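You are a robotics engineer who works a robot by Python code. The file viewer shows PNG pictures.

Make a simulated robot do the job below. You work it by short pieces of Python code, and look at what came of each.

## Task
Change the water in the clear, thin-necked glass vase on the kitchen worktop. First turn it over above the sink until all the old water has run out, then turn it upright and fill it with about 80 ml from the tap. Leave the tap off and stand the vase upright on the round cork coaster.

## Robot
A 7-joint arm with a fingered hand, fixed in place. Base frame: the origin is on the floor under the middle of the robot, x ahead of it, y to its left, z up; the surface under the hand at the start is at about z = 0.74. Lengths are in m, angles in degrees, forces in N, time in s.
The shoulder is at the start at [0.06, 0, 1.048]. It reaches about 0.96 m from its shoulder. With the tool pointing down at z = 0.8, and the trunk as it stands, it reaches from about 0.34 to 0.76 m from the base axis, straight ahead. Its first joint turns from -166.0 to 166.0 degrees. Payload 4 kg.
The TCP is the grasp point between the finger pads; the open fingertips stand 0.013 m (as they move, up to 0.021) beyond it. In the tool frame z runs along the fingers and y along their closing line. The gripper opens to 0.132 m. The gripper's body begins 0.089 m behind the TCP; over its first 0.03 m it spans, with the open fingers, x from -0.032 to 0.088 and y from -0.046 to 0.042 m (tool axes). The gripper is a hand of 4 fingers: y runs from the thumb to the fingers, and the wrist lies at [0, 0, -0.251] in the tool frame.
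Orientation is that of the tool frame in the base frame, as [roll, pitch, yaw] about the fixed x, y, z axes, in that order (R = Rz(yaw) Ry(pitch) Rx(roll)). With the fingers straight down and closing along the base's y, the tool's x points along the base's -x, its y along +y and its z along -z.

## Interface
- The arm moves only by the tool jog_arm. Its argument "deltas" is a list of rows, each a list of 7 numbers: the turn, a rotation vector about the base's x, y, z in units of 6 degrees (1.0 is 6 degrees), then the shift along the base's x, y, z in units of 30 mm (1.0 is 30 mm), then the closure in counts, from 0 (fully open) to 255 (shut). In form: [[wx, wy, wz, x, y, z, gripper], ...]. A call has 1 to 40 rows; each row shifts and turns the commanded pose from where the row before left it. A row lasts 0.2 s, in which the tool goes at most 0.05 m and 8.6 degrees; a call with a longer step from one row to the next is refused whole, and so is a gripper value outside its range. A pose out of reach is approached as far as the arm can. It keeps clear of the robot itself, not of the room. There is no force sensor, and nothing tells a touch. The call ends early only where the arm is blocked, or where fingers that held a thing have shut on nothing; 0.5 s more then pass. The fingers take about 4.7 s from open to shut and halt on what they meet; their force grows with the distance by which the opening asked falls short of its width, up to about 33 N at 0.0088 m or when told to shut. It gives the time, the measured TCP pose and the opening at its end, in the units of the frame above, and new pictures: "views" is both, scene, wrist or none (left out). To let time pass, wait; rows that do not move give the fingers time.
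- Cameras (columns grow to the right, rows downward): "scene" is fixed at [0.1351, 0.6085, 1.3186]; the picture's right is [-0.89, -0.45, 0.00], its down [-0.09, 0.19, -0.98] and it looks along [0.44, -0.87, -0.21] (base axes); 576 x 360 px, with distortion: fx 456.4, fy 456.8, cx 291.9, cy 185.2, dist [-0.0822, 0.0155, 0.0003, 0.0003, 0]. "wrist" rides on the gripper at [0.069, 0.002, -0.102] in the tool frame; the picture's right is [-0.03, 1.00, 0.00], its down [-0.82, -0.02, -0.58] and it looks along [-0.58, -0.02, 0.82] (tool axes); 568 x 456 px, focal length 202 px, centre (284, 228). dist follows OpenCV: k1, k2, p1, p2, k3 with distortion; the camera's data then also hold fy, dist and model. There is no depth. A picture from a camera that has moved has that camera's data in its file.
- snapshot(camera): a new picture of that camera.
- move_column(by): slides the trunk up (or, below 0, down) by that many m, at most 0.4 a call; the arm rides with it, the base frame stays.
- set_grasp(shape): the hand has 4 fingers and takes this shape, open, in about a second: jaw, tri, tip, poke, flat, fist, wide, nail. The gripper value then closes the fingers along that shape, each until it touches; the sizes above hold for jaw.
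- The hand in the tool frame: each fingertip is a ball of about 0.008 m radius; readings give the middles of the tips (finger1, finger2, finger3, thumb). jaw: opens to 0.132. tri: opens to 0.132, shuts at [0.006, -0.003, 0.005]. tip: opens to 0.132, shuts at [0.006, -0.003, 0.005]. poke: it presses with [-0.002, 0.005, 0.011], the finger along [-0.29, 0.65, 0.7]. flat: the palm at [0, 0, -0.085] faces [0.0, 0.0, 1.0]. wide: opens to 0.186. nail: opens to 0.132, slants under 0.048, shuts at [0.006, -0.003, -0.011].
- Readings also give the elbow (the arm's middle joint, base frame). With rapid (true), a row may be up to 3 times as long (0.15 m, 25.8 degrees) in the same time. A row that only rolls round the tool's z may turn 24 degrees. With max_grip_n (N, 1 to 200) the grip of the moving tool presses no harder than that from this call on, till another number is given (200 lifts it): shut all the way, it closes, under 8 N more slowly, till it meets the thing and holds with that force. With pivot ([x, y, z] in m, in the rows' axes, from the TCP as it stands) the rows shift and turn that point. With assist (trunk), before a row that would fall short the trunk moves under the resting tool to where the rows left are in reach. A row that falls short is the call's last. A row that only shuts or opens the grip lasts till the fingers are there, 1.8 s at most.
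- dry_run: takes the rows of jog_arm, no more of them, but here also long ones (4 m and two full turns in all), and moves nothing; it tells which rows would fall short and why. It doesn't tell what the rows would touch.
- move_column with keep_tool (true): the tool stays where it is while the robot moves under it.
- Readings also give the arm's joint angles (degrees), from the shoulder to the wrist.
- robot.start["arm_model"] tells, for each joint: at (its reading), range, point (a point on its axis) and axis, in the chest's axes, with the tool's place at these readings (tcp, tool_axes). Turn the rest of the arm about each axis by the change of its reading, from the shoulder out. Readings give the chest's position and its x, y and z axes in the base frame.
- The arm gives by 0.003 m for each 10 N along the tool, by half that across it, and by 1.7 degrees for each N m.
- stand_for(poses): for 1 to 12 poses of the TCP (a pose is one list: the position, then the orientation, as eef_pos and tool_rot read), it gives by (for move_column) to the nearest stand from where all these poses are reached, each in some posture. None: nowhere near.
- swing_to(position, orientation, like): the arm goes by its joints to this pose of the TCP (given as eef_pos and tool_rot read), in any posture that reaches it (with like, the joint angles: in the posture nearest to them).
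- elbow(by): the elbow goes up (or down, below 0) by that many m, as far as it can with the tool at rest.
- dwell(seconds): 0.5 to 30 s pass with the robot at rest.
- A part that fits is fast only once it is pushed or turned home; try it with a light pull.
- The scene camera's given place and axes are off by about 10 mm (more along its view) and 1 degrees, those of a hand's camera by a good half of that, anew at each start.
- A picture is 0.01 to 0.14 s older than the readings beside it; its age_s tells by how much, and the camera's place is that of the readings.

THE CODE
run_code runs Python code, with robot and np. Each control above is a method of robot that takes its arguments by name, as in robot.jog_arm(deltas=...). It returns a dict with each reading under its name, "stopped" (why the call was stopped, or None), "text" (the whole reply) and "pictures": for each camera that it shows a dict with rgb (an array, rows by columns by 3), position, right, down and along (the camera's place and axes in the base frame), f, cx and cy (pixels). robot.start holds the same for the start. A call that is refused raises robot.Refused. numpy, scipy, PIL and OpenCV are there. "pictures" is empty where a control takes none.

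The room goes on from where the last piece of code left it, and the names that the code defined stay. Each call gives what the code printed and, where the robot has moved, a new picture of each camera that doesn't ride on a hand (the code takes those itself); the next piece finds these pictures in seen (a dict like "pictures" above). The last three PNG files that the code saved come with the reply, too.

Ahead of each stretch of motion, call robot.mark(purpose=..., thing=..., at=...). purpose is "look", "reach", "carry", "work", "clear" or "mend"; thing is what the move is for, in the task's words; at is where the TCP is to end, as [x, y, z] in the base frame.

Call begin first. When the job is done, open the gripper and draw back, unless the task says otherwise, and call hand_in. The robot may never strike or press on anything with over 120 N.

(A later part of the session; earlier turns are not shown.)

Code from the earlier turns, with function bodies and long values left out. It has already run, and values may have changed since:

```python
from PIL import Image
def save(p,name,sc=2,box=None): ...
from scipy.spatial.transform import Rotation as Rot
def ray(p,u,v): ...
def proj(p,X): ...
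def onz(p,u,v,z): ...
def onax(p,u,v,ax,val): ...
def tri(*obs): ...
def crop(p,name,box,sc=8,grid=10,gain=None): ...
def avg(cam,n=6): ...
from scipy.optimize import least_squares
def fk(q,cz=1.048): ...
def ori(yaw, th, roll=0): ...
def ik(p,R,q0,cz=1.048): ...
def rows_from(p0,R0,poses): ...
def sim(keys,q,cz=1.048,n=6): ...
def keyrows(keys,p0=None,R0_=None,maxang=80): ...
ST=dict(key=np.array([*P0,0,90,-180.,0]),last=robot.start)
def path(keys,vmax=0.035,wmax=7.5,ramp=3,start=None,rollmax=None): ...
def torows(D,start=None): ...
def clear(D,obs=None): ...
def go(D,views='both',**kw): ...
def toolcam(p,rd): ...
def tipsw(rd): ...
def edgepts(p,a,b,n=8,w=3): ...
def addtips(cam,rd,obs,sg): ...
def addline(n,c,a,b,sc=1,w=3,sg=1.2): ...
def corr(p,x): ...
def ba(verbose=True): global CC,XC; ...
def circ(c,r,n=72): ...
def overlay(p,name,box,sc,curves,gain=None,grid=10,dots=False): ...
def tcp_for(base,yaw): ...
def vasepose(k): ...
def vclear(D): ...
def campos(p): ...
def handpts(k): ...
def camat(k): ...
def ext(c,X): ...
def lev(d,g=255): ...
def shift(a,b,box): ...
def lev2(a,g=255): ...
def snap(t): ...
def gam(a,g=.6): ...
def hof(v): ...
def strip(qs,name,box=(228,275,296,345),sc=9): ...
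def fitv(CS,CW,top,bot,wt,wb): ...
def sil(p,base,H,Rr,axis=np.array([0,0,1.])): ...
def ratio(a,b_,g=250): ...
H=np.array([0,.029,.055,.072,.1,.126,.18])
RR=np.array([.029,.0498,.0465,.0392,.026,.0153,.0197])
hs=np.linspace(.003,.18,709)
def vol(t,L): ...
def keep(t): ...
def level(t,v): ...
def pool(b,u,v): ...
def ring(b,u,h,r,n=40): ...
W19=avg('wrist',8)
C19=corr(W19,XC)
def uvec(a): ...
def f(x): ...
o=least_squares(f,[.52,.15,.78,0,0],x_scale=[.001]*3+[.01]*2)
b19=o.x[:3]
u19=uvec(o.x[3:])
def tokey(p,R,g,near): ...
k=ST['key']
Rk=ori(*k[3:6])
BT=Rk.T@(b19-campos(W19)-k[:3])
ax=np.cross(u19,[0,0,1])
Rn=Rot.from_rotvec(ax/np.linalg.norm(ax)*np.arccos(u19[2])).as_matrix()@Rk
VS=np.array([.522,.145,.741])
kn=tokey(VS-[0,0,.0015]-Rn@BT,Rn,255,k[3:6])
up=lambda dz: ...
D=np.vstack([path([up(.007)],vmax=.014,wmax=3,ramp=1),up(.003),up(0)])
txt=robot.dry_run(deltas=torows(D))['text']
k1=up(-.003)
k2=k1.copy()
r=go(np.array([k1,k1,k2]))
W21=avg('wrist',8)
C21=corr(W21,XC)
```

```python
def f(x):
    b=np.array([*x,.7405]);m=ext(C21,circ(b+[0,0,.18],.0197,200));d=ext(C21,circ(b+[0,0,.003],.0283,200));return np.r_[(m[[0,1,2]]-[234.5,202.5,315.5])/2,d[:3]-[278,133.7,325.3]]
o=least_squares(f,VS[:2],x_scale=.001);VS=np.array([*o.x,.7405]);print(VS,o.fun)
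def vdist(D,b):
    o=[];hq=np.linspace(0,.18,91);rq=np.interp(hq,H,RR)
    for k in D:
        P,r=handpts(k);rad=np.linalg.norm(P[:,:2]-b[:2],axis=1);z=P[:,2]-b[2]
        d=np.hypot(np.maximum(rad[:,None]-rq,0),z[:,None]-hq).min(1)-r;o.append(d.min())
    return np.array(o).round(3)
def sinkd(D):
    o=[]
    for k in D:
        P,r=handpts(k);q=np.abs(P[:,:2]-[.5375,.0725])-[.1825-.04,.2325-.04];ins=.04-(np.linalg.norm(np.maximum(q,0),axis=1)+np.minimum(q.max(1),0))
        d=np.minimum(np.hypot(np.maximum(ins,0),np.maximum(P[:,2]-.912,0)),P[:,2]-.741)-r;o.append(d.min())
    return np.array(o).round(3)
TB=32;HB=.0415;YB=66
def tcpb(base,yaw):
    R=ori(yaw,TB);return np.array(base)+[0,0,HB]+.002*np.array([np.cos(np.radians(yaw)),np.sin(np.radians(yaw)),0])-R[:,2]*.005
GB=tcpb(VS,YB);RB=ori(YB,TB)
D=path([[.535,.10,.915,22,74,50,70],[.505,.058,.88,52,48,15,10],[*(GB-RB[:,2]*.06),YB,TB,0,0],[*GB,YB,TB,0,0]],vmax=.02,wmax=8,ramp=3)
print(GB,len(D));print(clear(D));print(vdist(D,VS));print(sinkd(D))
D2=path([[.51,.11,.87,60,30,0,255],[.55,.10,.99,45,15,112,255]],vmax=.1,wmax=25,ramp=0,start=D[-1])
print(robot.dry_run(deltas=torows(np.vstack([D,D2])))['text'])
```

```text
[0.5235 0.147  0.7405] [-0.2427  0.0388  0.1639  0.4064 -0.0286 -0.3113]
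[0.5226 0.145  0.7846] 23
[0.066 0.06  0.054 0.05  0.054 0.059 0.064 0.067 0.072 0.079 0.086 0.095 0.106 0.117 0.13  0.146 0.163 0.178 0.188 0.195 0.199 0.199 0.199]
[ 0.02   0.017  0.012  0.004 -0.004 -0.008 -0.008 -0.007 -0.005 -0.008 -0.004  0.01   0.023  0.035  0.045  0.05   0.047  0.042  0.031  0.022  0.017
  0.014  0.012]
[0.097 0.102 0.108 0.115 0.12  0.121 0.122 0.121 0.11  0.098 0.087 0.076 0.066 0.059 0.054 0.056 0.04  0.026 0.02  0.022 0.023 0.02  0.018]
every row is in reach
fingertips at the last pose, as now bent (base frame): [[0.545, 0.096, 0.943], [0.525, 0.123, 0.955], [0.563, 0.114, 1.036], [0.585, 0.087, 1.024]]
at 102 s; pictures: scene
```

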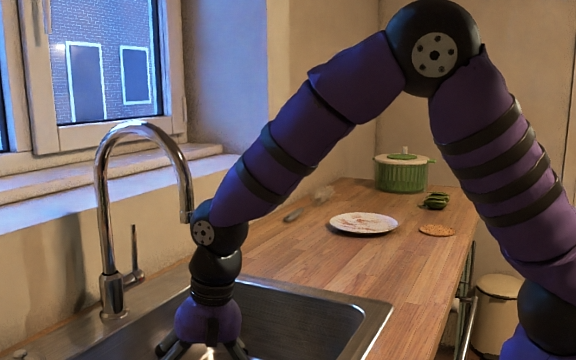

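```python
bk=-np.array([np.cos(np.radians(YB)),np.sin(np.radians(YB)),0])
D=path([[.522,.142,.90,48,62,20,10],[*(GB+bk*.022+[0,0,.085]),YB,38,0,0],[*(GB+bk*.014+[0,0,.025]),YB,TB,0,0],[*GB,YB,TB,0,0]],vmax=.02,wmax=8,ramp=3)
print(GB,len(D));print(clear(D));print(vdist(D,VS));print(sinkd(D))
D2=path([[.51,.11,.87,60,30,0,255],[.55,.10,.99,45,15,112,255]],vmax=.1,wmax=25,ramp=0,start=D[-1])
txt=robot.dry_run(deltas=torows(np.vstack([D,D2])))['text'];print(txt[:200])
q=np.array(ST['last']['joint angles'])
if txt.startswith('every') and vdist(D,VS).min()>.01 and sinkd(D).min()>.015 and clear(D).min()>.03:
    robot.mark(purpose='mend',thing='glass vase: grip anew at the belly',at=GB.tolist())
    r=go(D)
    W22=avg('wrist',6);C22=corr(W22,XC);print(campos(W22))
    overlay(C22,'a.png',(0,0,568,456),2.5,[(sil(C22,VS,H,RR),(255,0,0)),(circ(VS+[0,0,.003],.0283,40),(255,0,255)),(circ(VS+[0,0,.029],.0473,40),(255,255,0))],grid=40)
```

```text
[0.5226 0.145  0.7846] 23
[0.068 0.068 0.068 0.069 0.07  0.071 0.073 0.074 0.076 0.079 0.082 0.086 0.089 0.093 0.1   0.109 0.125 0.144 0.162 0.18  0.192 0.197 0.199]
[0.02  0.021 0.023 0.026 0.027 0.028 0.029 0.029 0.029 0.029 0.029 0.028 0.028 0.028 0.031 0.037 0.043 0.037 0.028 0.022 0.018 0.014 0.012]
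[0.095 0.094 0.091 0.088 0.087 0.086 0.085 0.085 0.083 0.083 0.084 0.088 0.09  0.083 0.078 0.075 0.073 0.062 0.044 0.034 0.03  0.022 0.018]
every row is in reach
fingertips at the last pose, as now bent (base frame): [[0.545, 0.096, 0.943], [0.525, 0.123, 0.955], [0.563, 0.113, 1.036], [0.585, 0.087, 1.024]]
t 106.8 stopped None pos [0.5237, 0.1462, 0.7855] err [0.0011 0.0012 0.0009] [-0.03  0.19  0.15] w 0.1317 q [56.1, 79.1, 58.6, 122.9, 8.2, 0.2, -16.2] elbow [0.2911, -0.2888, 1.0995] chest 1.0482
[0.0003 0.0013 0.001 ]
at 107 s; pictures: scene, a.png
```

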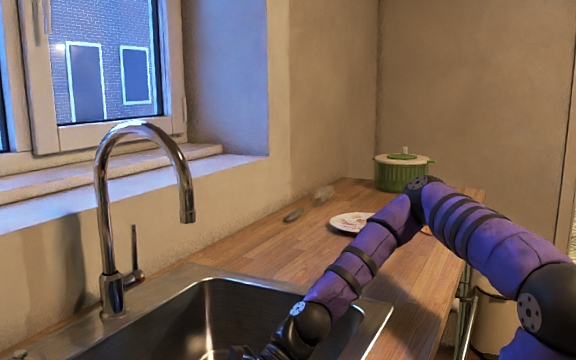

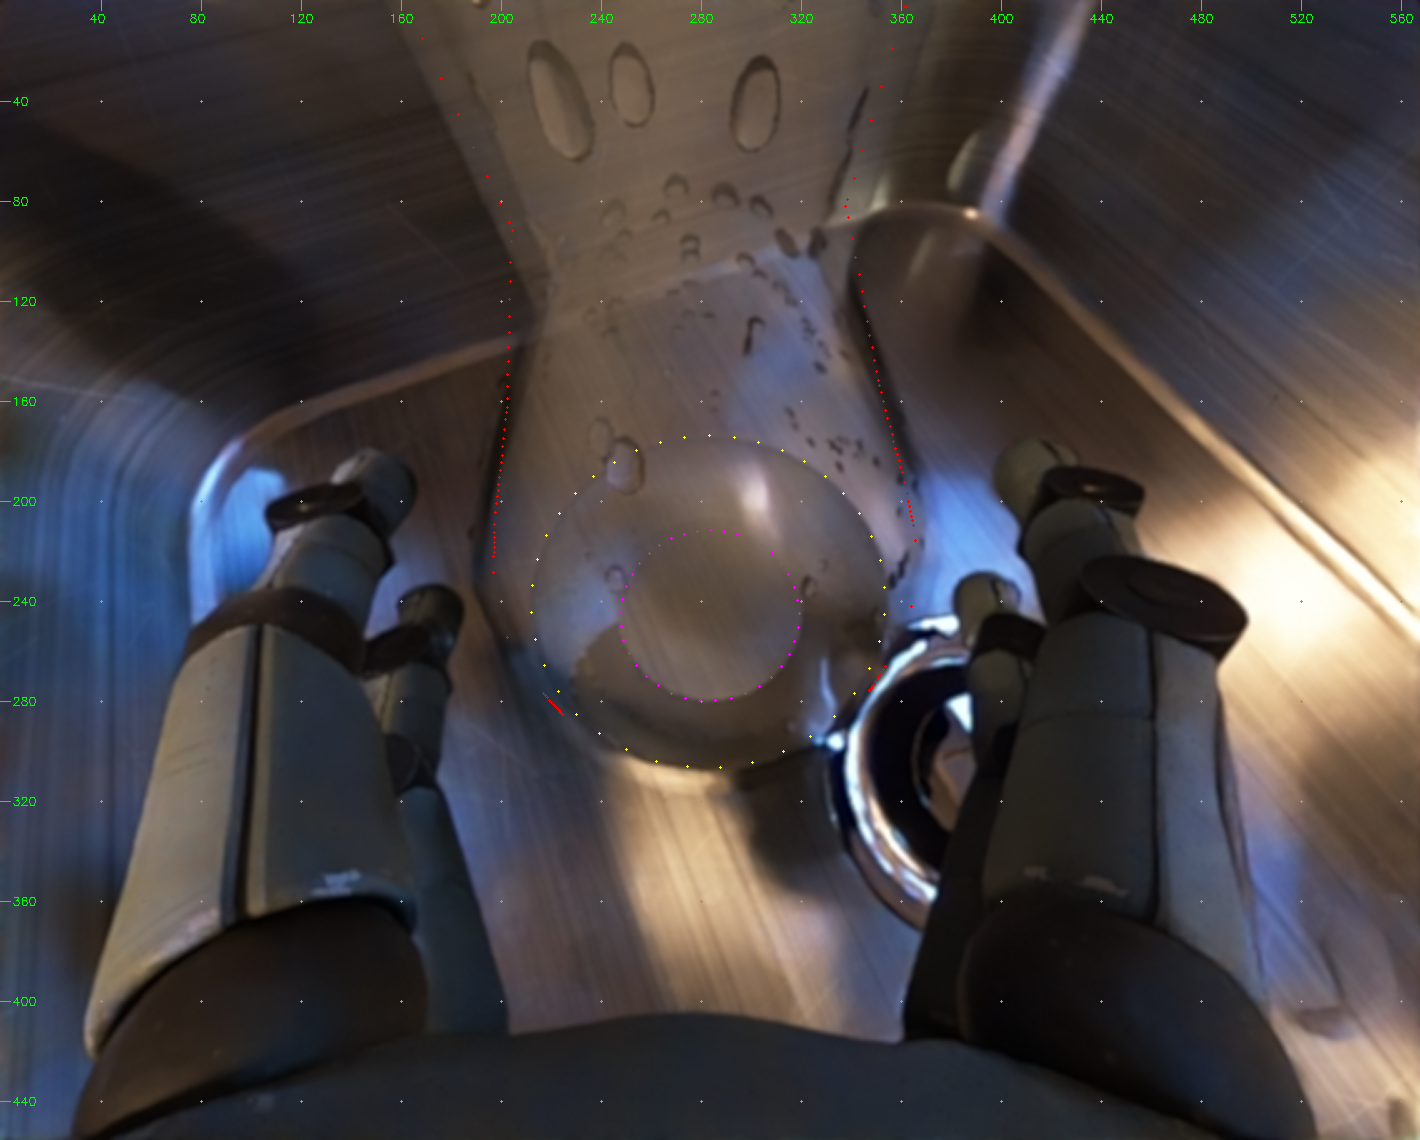

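```python
k=np.array([*(GB+[-.0005,-.001,-.001]),YB,TB,0,20]);k2=k.copy();k2[6]=255
r=go(np.array([k,k2]),max_grip_n=20);print(r['fingertips'])
W23=avg('wrist',6);C23=corr(W23,XC);print(campos(W23))
T=tipsw(r)-VS;print(np.linalg.norm(T[:,:2],axis=1),T[:,2])
overlay(C23,'a.png',(100,0,468,400),3,[(sil(C23,VS,H,RR),(255,0,0)),(circ(VS+[0,0,.003],.0283,40),(255,0,255)),(circ(VS+[0,0,.029],.0473,40),(255,255,0))],grid=40,gain=1.5)
print(shift(W22,W23,(205,20,320,70)))
Rg=ori(YB,TB);BT=Rg.T@(VS-GB);UT=Rg.T@[0,0,1]
PP=[.55,.10,.99]
D=path([[.522,.14,.83,64,32,0,255],[.53,.115,.93,54,24,45,255],[*PP,45,15,92,255]],vmax=.022,wmax=6.5,ramp=3)
print(len(D),clear(D).min(),vclear(D).min(),sinkd(D).min(),robot.dry_run(deltas=torows(np.vstack([D,[*PP,45,15,115,255]])))['text'][:200])
for k in D[::3]:
    b,u=vasepose(k);print(b,b+u*.18,np.degrees(np.arccos(u[2])).round())
for ro in(90,95,100,105,110): print(ro,np.degrees(np.arccos((ori(45,15,ro)@UT)[2])).round(1))
```

```text
t 109.7 stopped None pos [0.5229, 0.1448, 0.7835] err [ 0.0008  0.0008 -0.0001] [-0.05  0.14  0.17] w 0.0879 q [56.3, 79.4, 58.5, 122.9, 8.0, 0.2, -16.4] elbow [0.2899, -0.2894, 1.0988] chest 1.0482
[[0.0185, 0.0504, 0.005], [-0.0182, 0.053, 0.0061], [-0.0177, -0.0532, 0.0056], [0.0191, -0.0495, 0.0054]]
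[ 0.0001  0.0014 -0.0003]
[0.0521 0.0537 0.0533 0.0507] [0.0559 0.0242 0.0251 0.0564]
[ -3.95 -20.56]
22 0.066 0.058 0.022 every row is in reach
fingertips at the last pose, as now bent (base frame): [[0.541, 0.098, 0.938], [0.52, 0.125, 0.95], [0.57, 0.111, 1.043], [0.588, 0.084, 1.025]]
code52:13: RuntimeWarning: invalid value encountered in arccos
  b,u=vasepose(k);print(b,b+u*.18,np.degrees(np.arccos(u[2])).round())
[0.523  0.1457 0.7448] [0.523  0.1457 0.9248] nan
[0.5229 0.1412 0.7924] [0.5234 0.1408 0.9724] 0.0
[0.5187 0.1377 0.8403] [0.5473 0.1082 1.0155] 13.0
[0.5162 0.1387 0.8717] [0.5681 0.0707 1.03  ] 28.0
[0.5175 0.1409 0.9045] [0.5809 0.0334 1.0343] 44.0
[0.5239 0.1428 0.9391] [0.5864 0.0006 1.0301] 60.0
[0.535  0.1434 0.9708] [ 0.5858 -0.0234  1.0153] 76.0
[0.5419 0.1431 0.9847] [ 0.5836 -0.0309  1.0042] 84.0
90 82.1
95 86.2
100 90.3
105 94.3
110 98.2
at 110 s; pictures: scene, a.png
```

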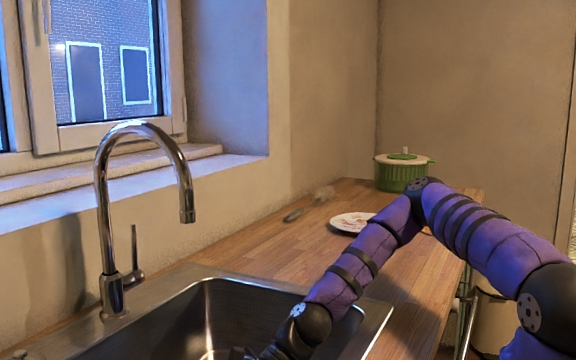

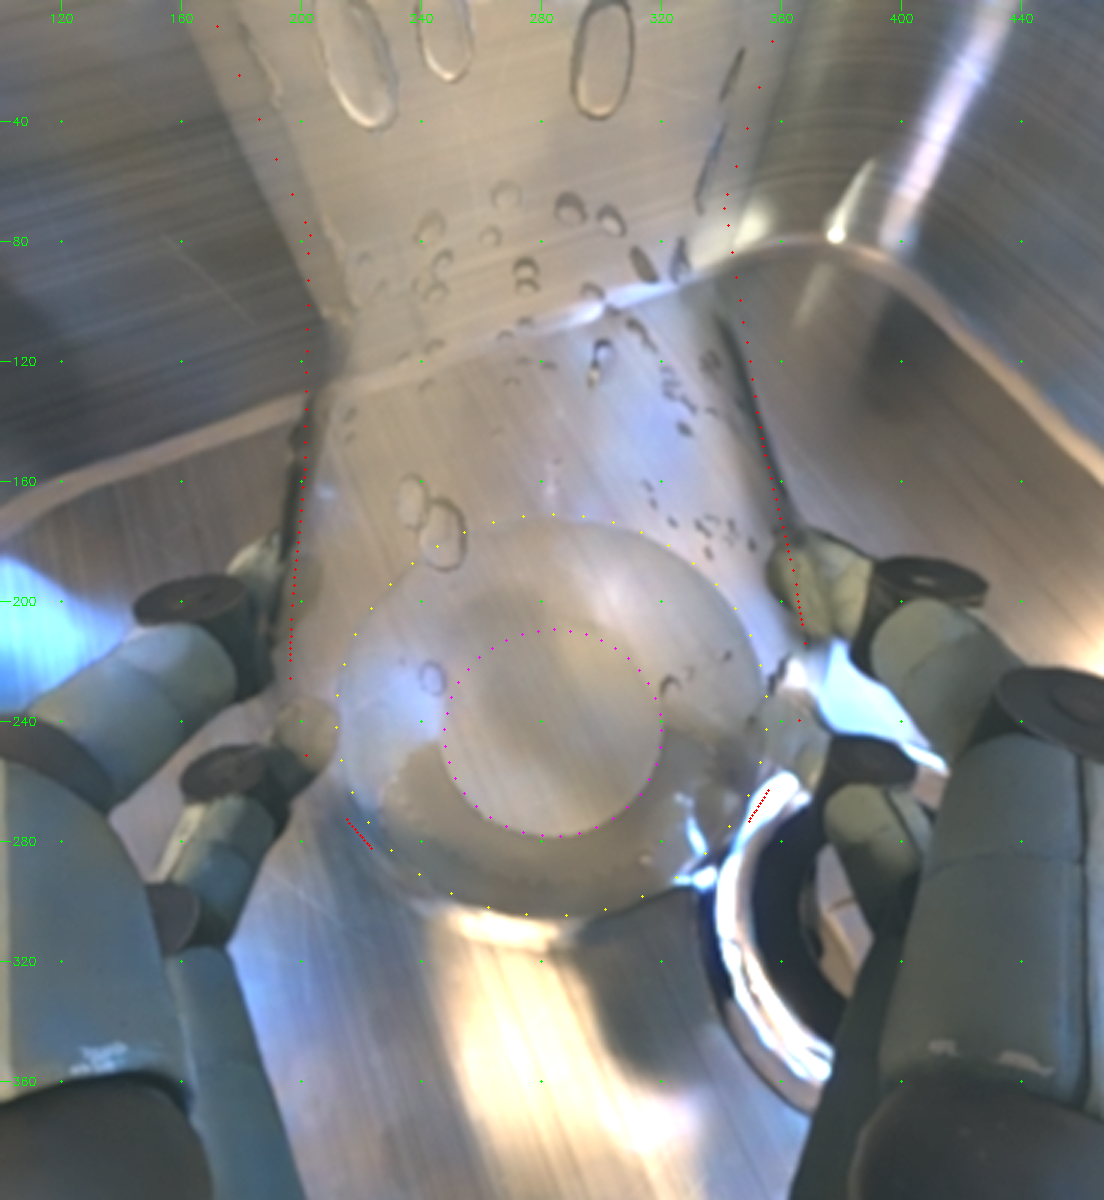

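```python
robot.mark(purpose='mend',thing='glass vase: pour the excess water into the sink',at=PP)
r=go(path([[.522,.141,.825,64,32,0,255]],vmax=.018,ramp=2));print(r['fingertips'])
W24=r['pictures']['wrist'];sh=shift(W23,W24,(225,50,320,110));sh2=shift(W23,W24,(225,150,265,195));print(sh,sh2)
if np.abs(sh2).max()<6:
    D=path([[.53,.115,.93,54,24,45,255],[*PP,45,15,94,255]],vmax=.022,wmax=6.5,ramp=4)
    r=go(D);print(r['fingertips'])
W25=avg('wrist',1);S25=avg('scene',1);print(shift(W23,W25,(225,50,320,110)),shift(W23,W25,(225,150,265,195)))
save(W25,'w.png',2.5);crop(S25,'s.png',(100,220,320,360),6)
```

```text
t 111.2 stopped None pos [0.5225, 0.1419, 0.825] err [0.0005 0.0009 0.    ] [ 0.11 -0.23  0.15] w 0.0875 q [58.3, 74.1, 62.2, 126.6, 10.7, -1.2, -13.4] elbow [0.2791, -0.2888, 1.1345] chest 1.0482
[[0.0185, 0.0504, 0.005], [-0.0182, 0.053, 0.0061], [-0.0177, -0.0532, 0.0056], [0.0191, -0.0495, 0.0054]]
[ 0.03 -0.45] [ 0.06 -1.39]
t 115.9 stopped None pos [0.5517, 0.1021, 0.99] err [0.0017 0.0021 0.    ] [ 0.11 -0.35  0.11] w 0.0865 q [74.5, 94.7, 93.7, 137.2, 49.7, -26.9, 45.1] elbow [0.1975, -0.3435, 1.0208] chest 1.0482
[[0.0185, 0.0504, 0.005], [-0.0182, 0.053, 0.0061], [-0.0187, -0.052, 0.0056], [0.0191, -0.0495, 0.0054]]
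[-26.64   3.76] [-9.21 -7.97]
at 116 s; pictures: scene, w.png, s.png
```

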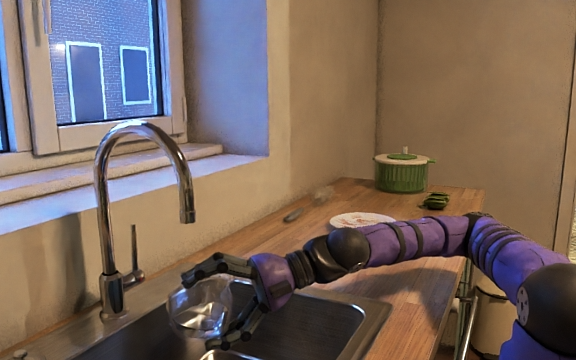

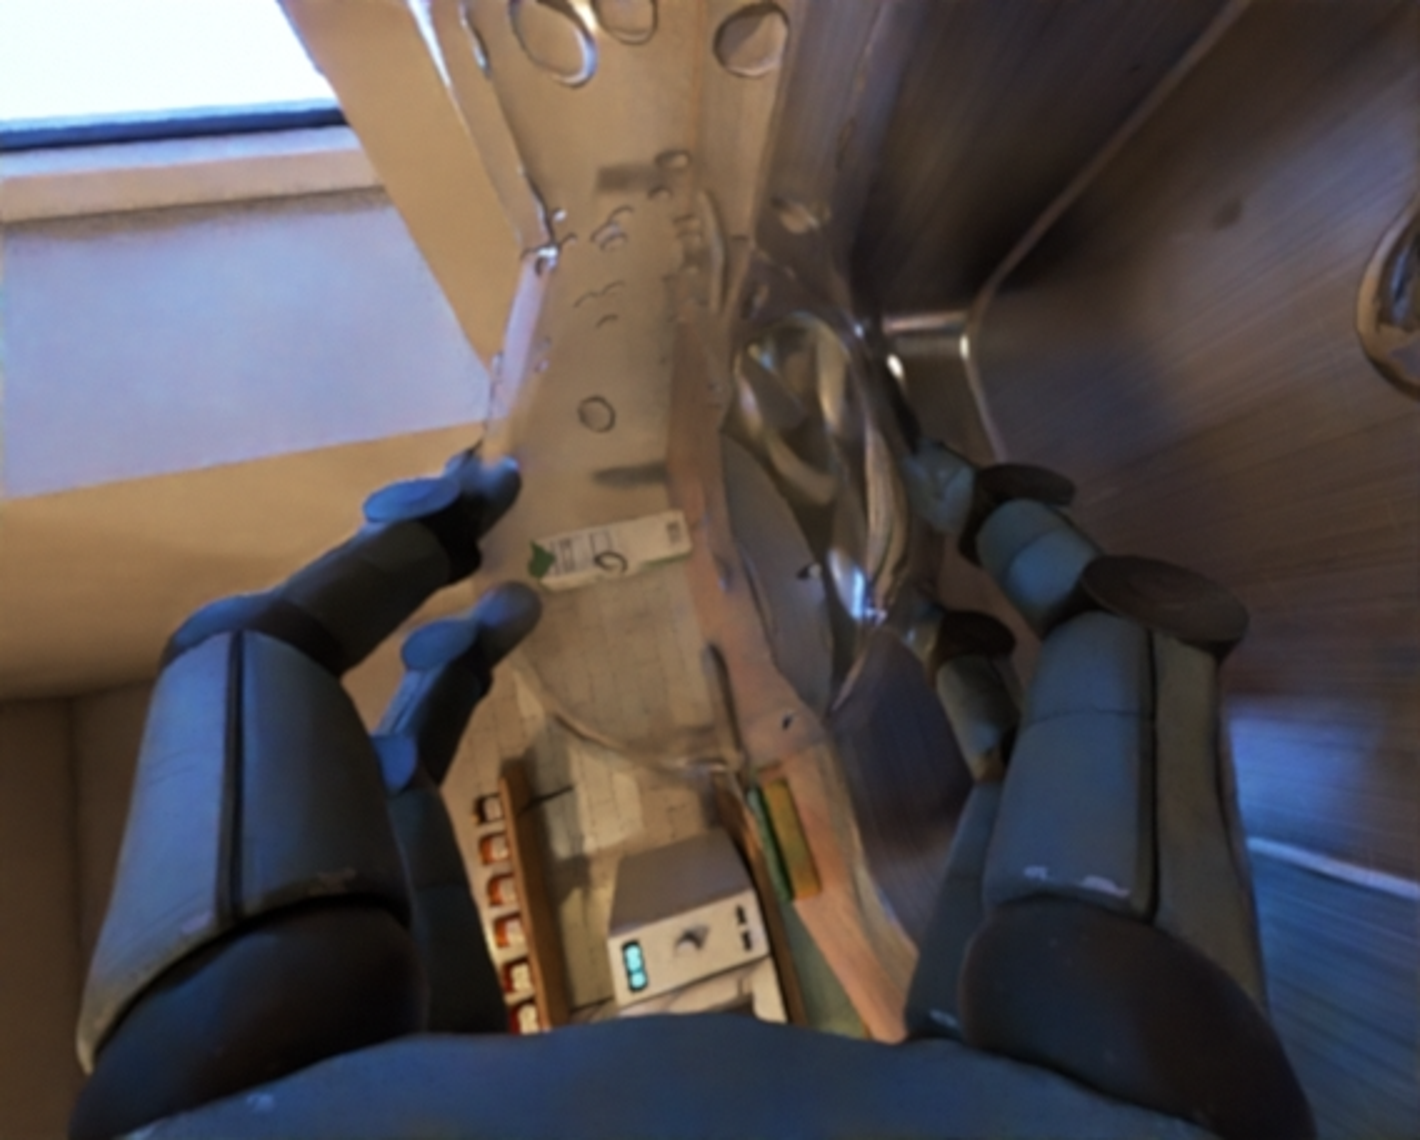

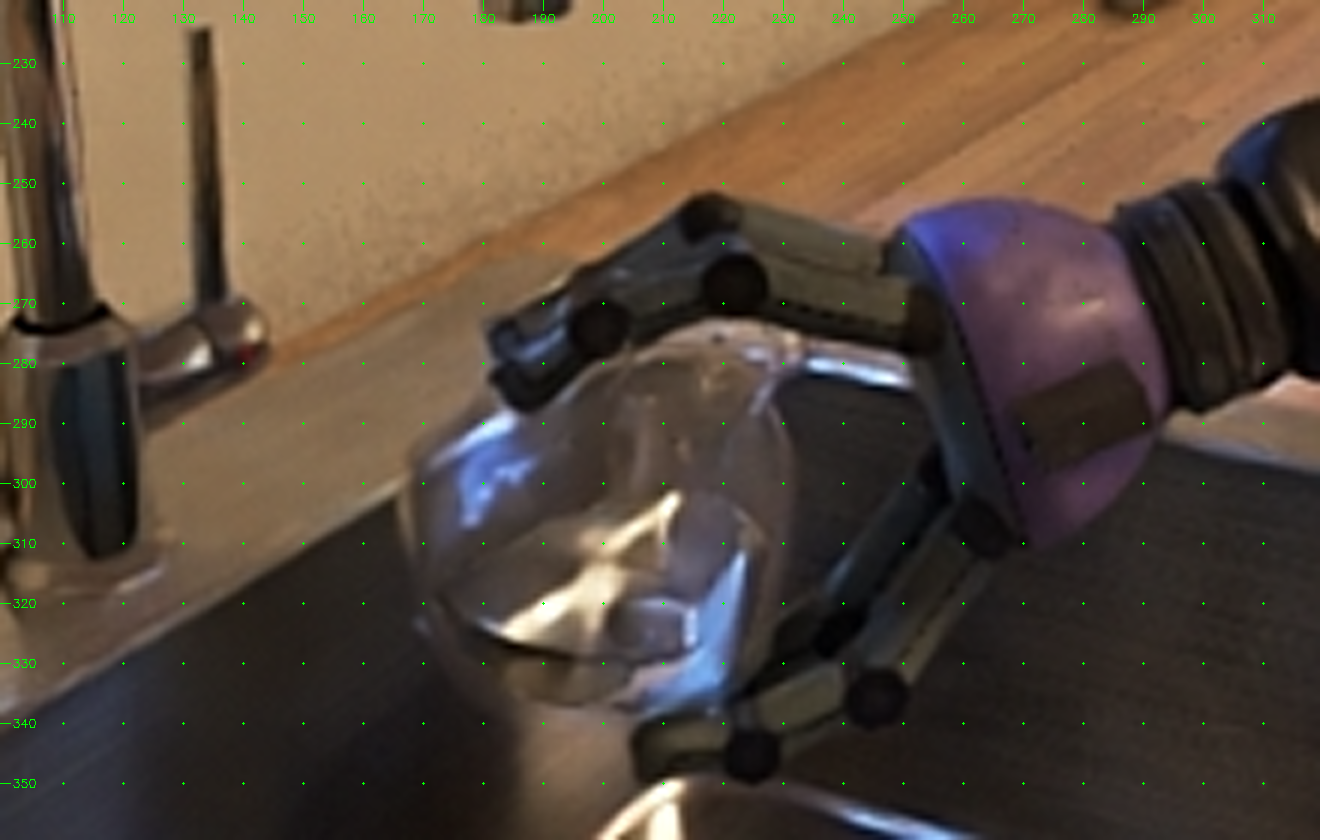

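```python
W25=avg('wrist',5);S25=avg('scene',5)
def show(Wp,Sp,vs=(118,80)):
    b,u=vasepose(ST['key']);print('tilt',np.degrees(np.arccos(u[2])).round(1))
    cv=[(ring(b,u,.003,.0283),(255,0,255)),(ring(b,u,.18,.0197),(255,0,0))]+[(pool(b,u,v),c) for v,c in zip(vs,[(255,255,0),(0,255,255)])]
    cw=dict(camat(ST['key']),rgb=gam(Wp['rgb'],.8));cs=dict(corr(Sp,XC),rgb=gam(Sp['rgb'],.8))
    overlay(cw,'/tmp/1.bmp',(240,40,380,330),4,cv,grid=20);crop(cw,'/tmp/2.bmp',(240,40,380,330),4,grid=20)
    Image.fromarray(np.hstack([np.array(Image.open('/tmp/%d.bmp'%i)) for i in(1,2)])).save('a.png')
    overlay(cs,'/tmp/1.bmp',(160,265,250,360),9,cv);crop(cs,'/tmp/2.bmp',(160,265,250,360),9)
    Image.fromarray(np.hstack([np.array(Image.open('/tmp/%d.bmp'%i)) for i in(1,2)])).save('b.png')
show(W25,S25)
```

```text
tilt 85.4
at 117 s; pictures: a.png, b.png
```

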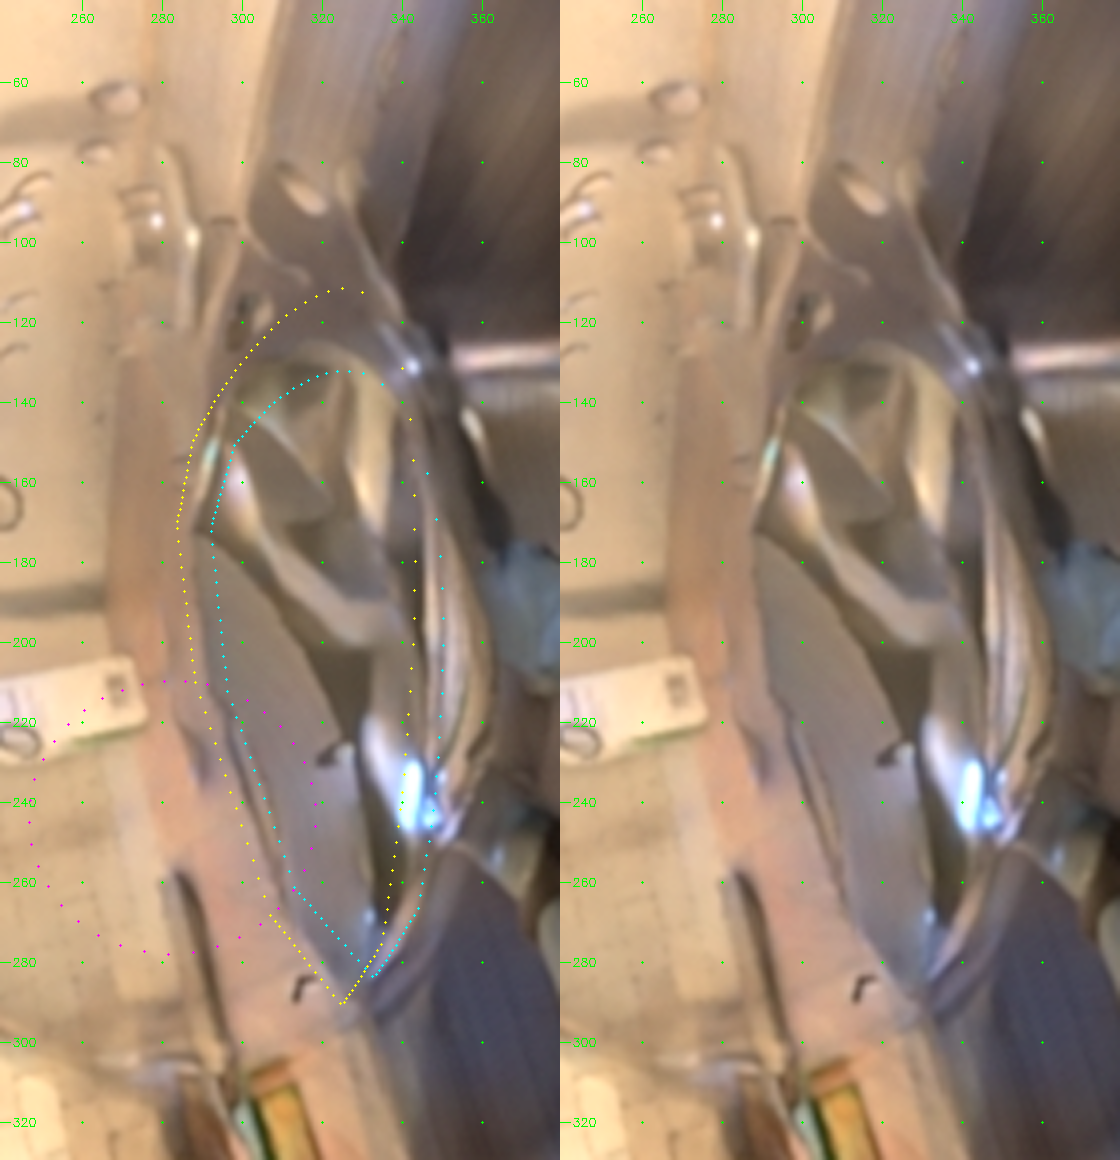

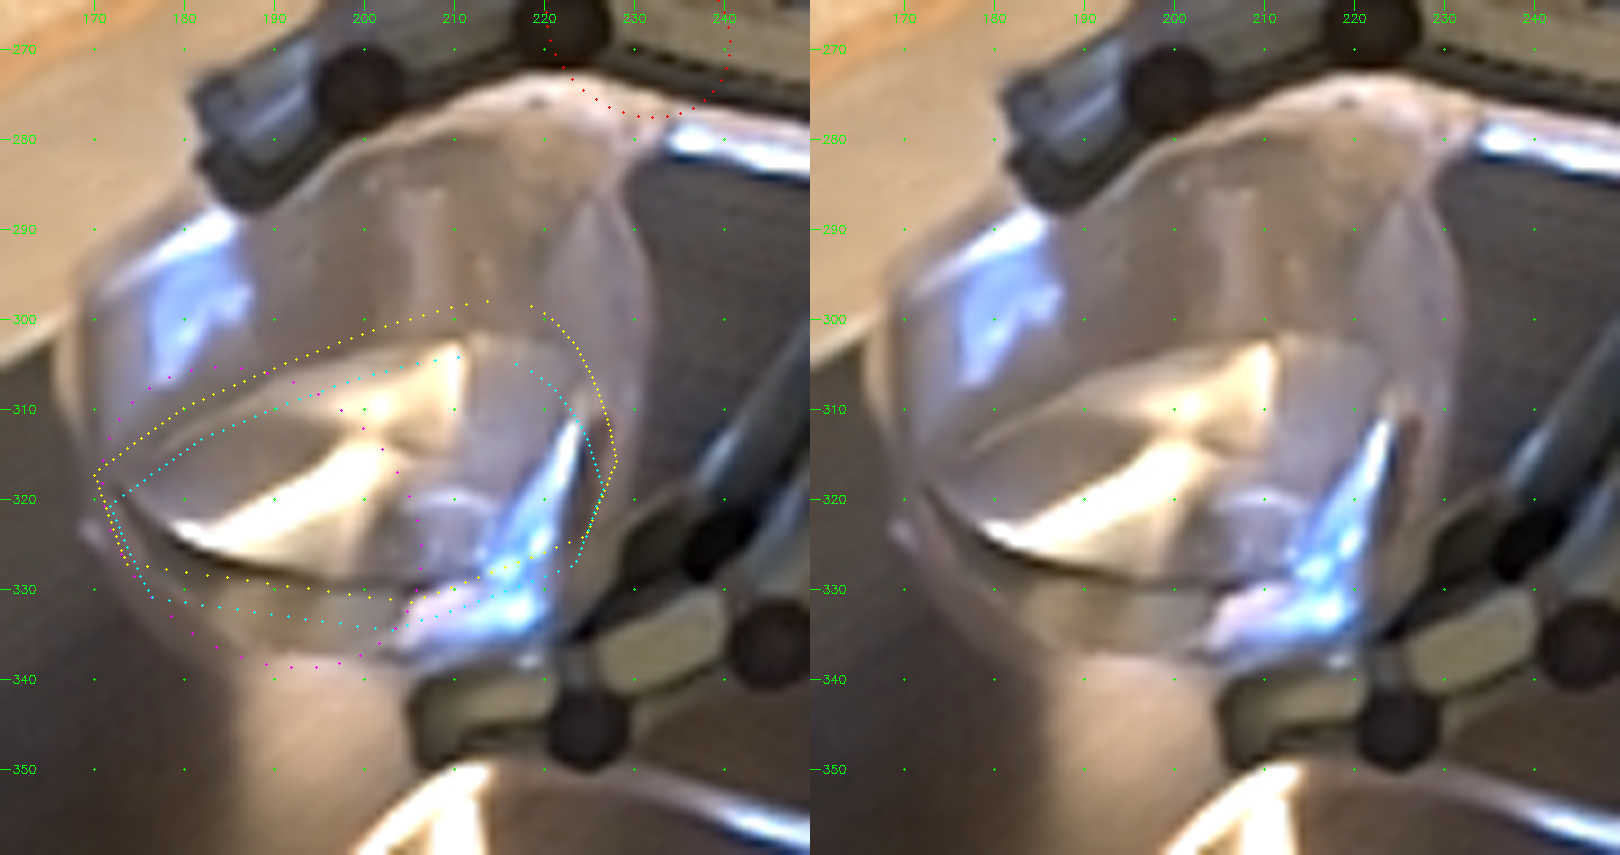

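```python
def Acam(c): return np.array([c['right'],c['down'],c['along']])
BC=Acam(C23)@(VS-C23['position']);UC=Acam(C23)@[0,0,1]
H=np.array([0,.029,.058,.09,.108,.126,.18]);RR=np.array([.029,.0498,.0472,.031,.0212,.0148,.0197])
overlay(dict(C22,rgb=gam(W22['rgb'],.8)),'a.png',(160,0,400,330),4,[(sil(C22,VS,H,RR),(255,0,0)),(circ(VS+[0,0,.058],.0472,60),(0,255,255))],grid=20,gain=2)
C25=corr(W25,XC);b=C25['position']+Acam(C25).T@BC;u=Acam(C25).T@UC;print(b,u,vasepose(ST['key']))
HI=np.array([.003,.0295,.058,.09,.108,.126,.18]);RI=np.array([.0282,.0476,.045,.0288,.019,.0127,.0176]);rs=np.interp(hs,HI,RI)
overlay(dict(C25,rgb=gam(W25['rgb'],.8)),'b.png',(160,0,400,330),4,[(sil(C25,b,H,RR,u),(255,0,0)),(pool(b,u,118),(255,255,0)),(pool(b,u,80),(0,255,255)),(ring(b,u,.029,.0498,60),(255,0,255))],grid=20)
```

```text
[0.5423 0.1428 0.9862] [ 0.2294 -0.9699  0.0812] (array([0.5422, 0.1433, 0.9859]), array([ 0.2254, -0.971 ,  0.08  ]))
at 117 s; pictures: a.png, b.png
```

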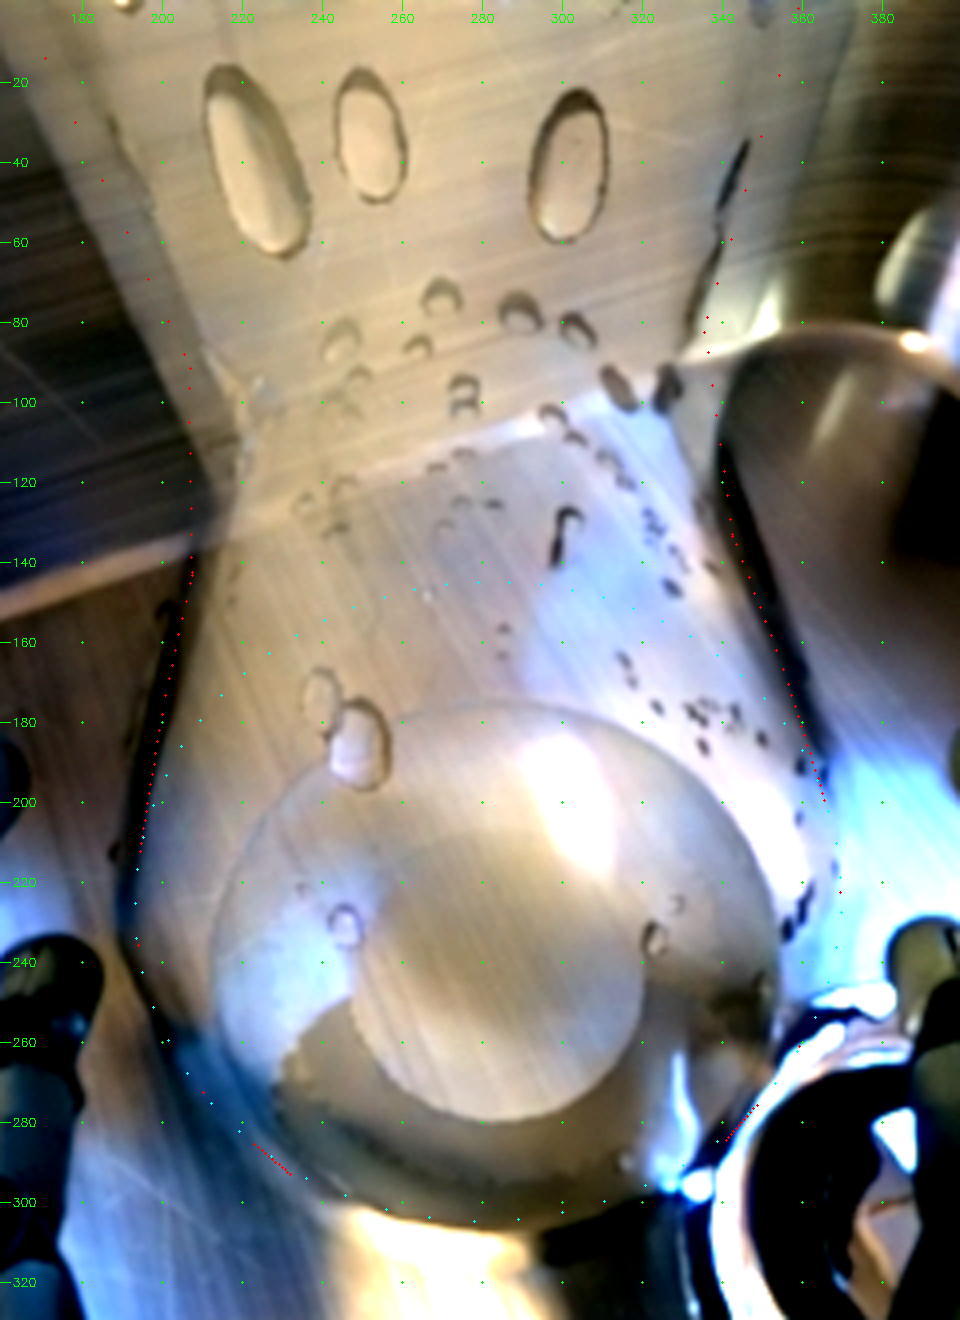

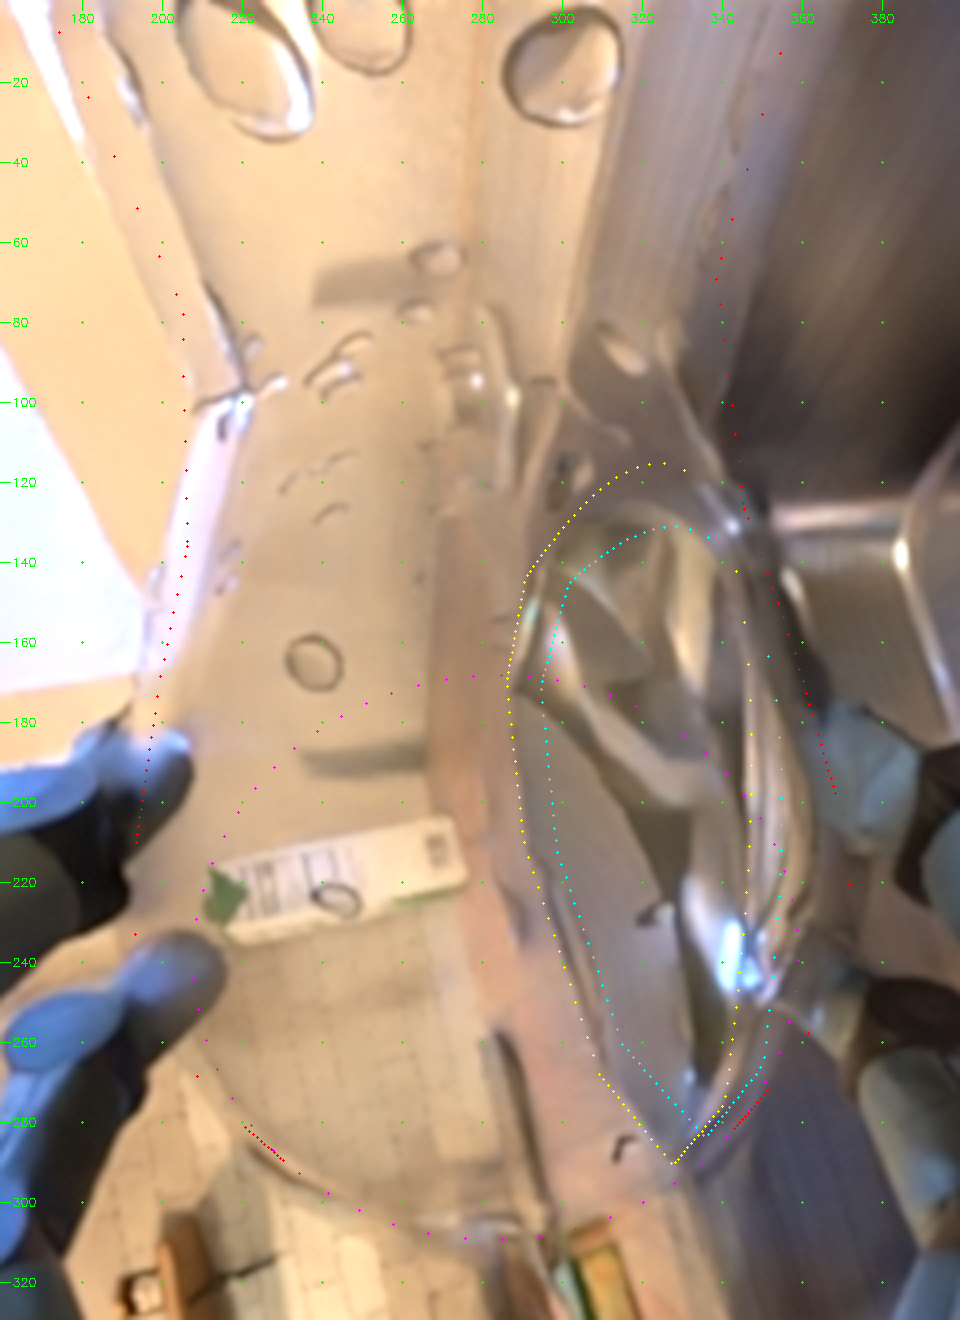

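```python
H=np.array([0,.029,.056,.09,.108,.126,.18]);RR=np.array([.029,.0498,.0487,.0318,.0208,.0148,.0197])
HI=np.array([.003,.0295,.056,.09,.108,.126,.18]);RI=np.array([.0282,.0476,.0465,.0296,.0186,.0127,.0176]);rs=np.interp(hs,HI,RI)
print([(t,np.round(keep(t)).tolist()) for t in range(88,102)])
def look(Wp,name):
    c=corr(Wp,XC);b=c['position']+Acam(c).T@BC;u=Acam(c).T@UC;print('tilt',np.degrees(np.arccos(u[2])).round(1))
    cw=dict(c,rgb=gam(Wp['rgb'],.8))
    overlay(cw,'/tmp/1.bmp',(260,0,400,320),4,[(pool(b,u,118),(255,255,0)),(pool(b,u,80),(0,255,255))],grid=20);crop(cw,'/tmp/2.bmp',(260,0,400,320),4,grid=20)
    Image.fromarray(np.hstack([np.array(Image.open('/tmp/%d.bmp'%i)) for i in(1,2)])).save(name)
look(W25,'a.png')
kr=lambda ro:np.array([*PP,45,15,ro,255])
r=go(np.array([kr(x) for x in(95,97,99,100.5,101)]));r=robot.dwell(seconds=1)
W26=avg('wrist',2);S26=avg('scene',1);look(W26,'b.png');crop(S26,'s.png',(150,230,300,360),7)
```

```text
[(88, [147.0, 171.0]), (89, [130.0, 162.0]), (90, [114.0, 152.0]), (91, [99.0, 143.0]), (92, [84.0, 134.0]), (93, [70.0, 125.0]), (94, [57.0, 116.0]), (95, [46.0, 108.0]), (96, [35.0, 100.0]), (97, [26.0, 92.0]), (98, [18.0, 84.0]), (99, [11.0, 77.0]), (100, [6.0, 71.0]), (101, [2.0, 64.0])]
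tilt 85.3
t 118.1 stopped None pos [0.5514, 0.1016, 0.9903] err [0.0014 0.0016 0.0003] [-0.1   0.08 -0.1 ] w 0.0864 q [74.2, 96.9, 95.2, 137.2, 52.6, -29.3, 48.5] elbow [0.1951, -0.3445, 1.0045] chest 1.0481
tilt 90.9
at 119 s; pictures: scene, a.png, b.png, s.png
```

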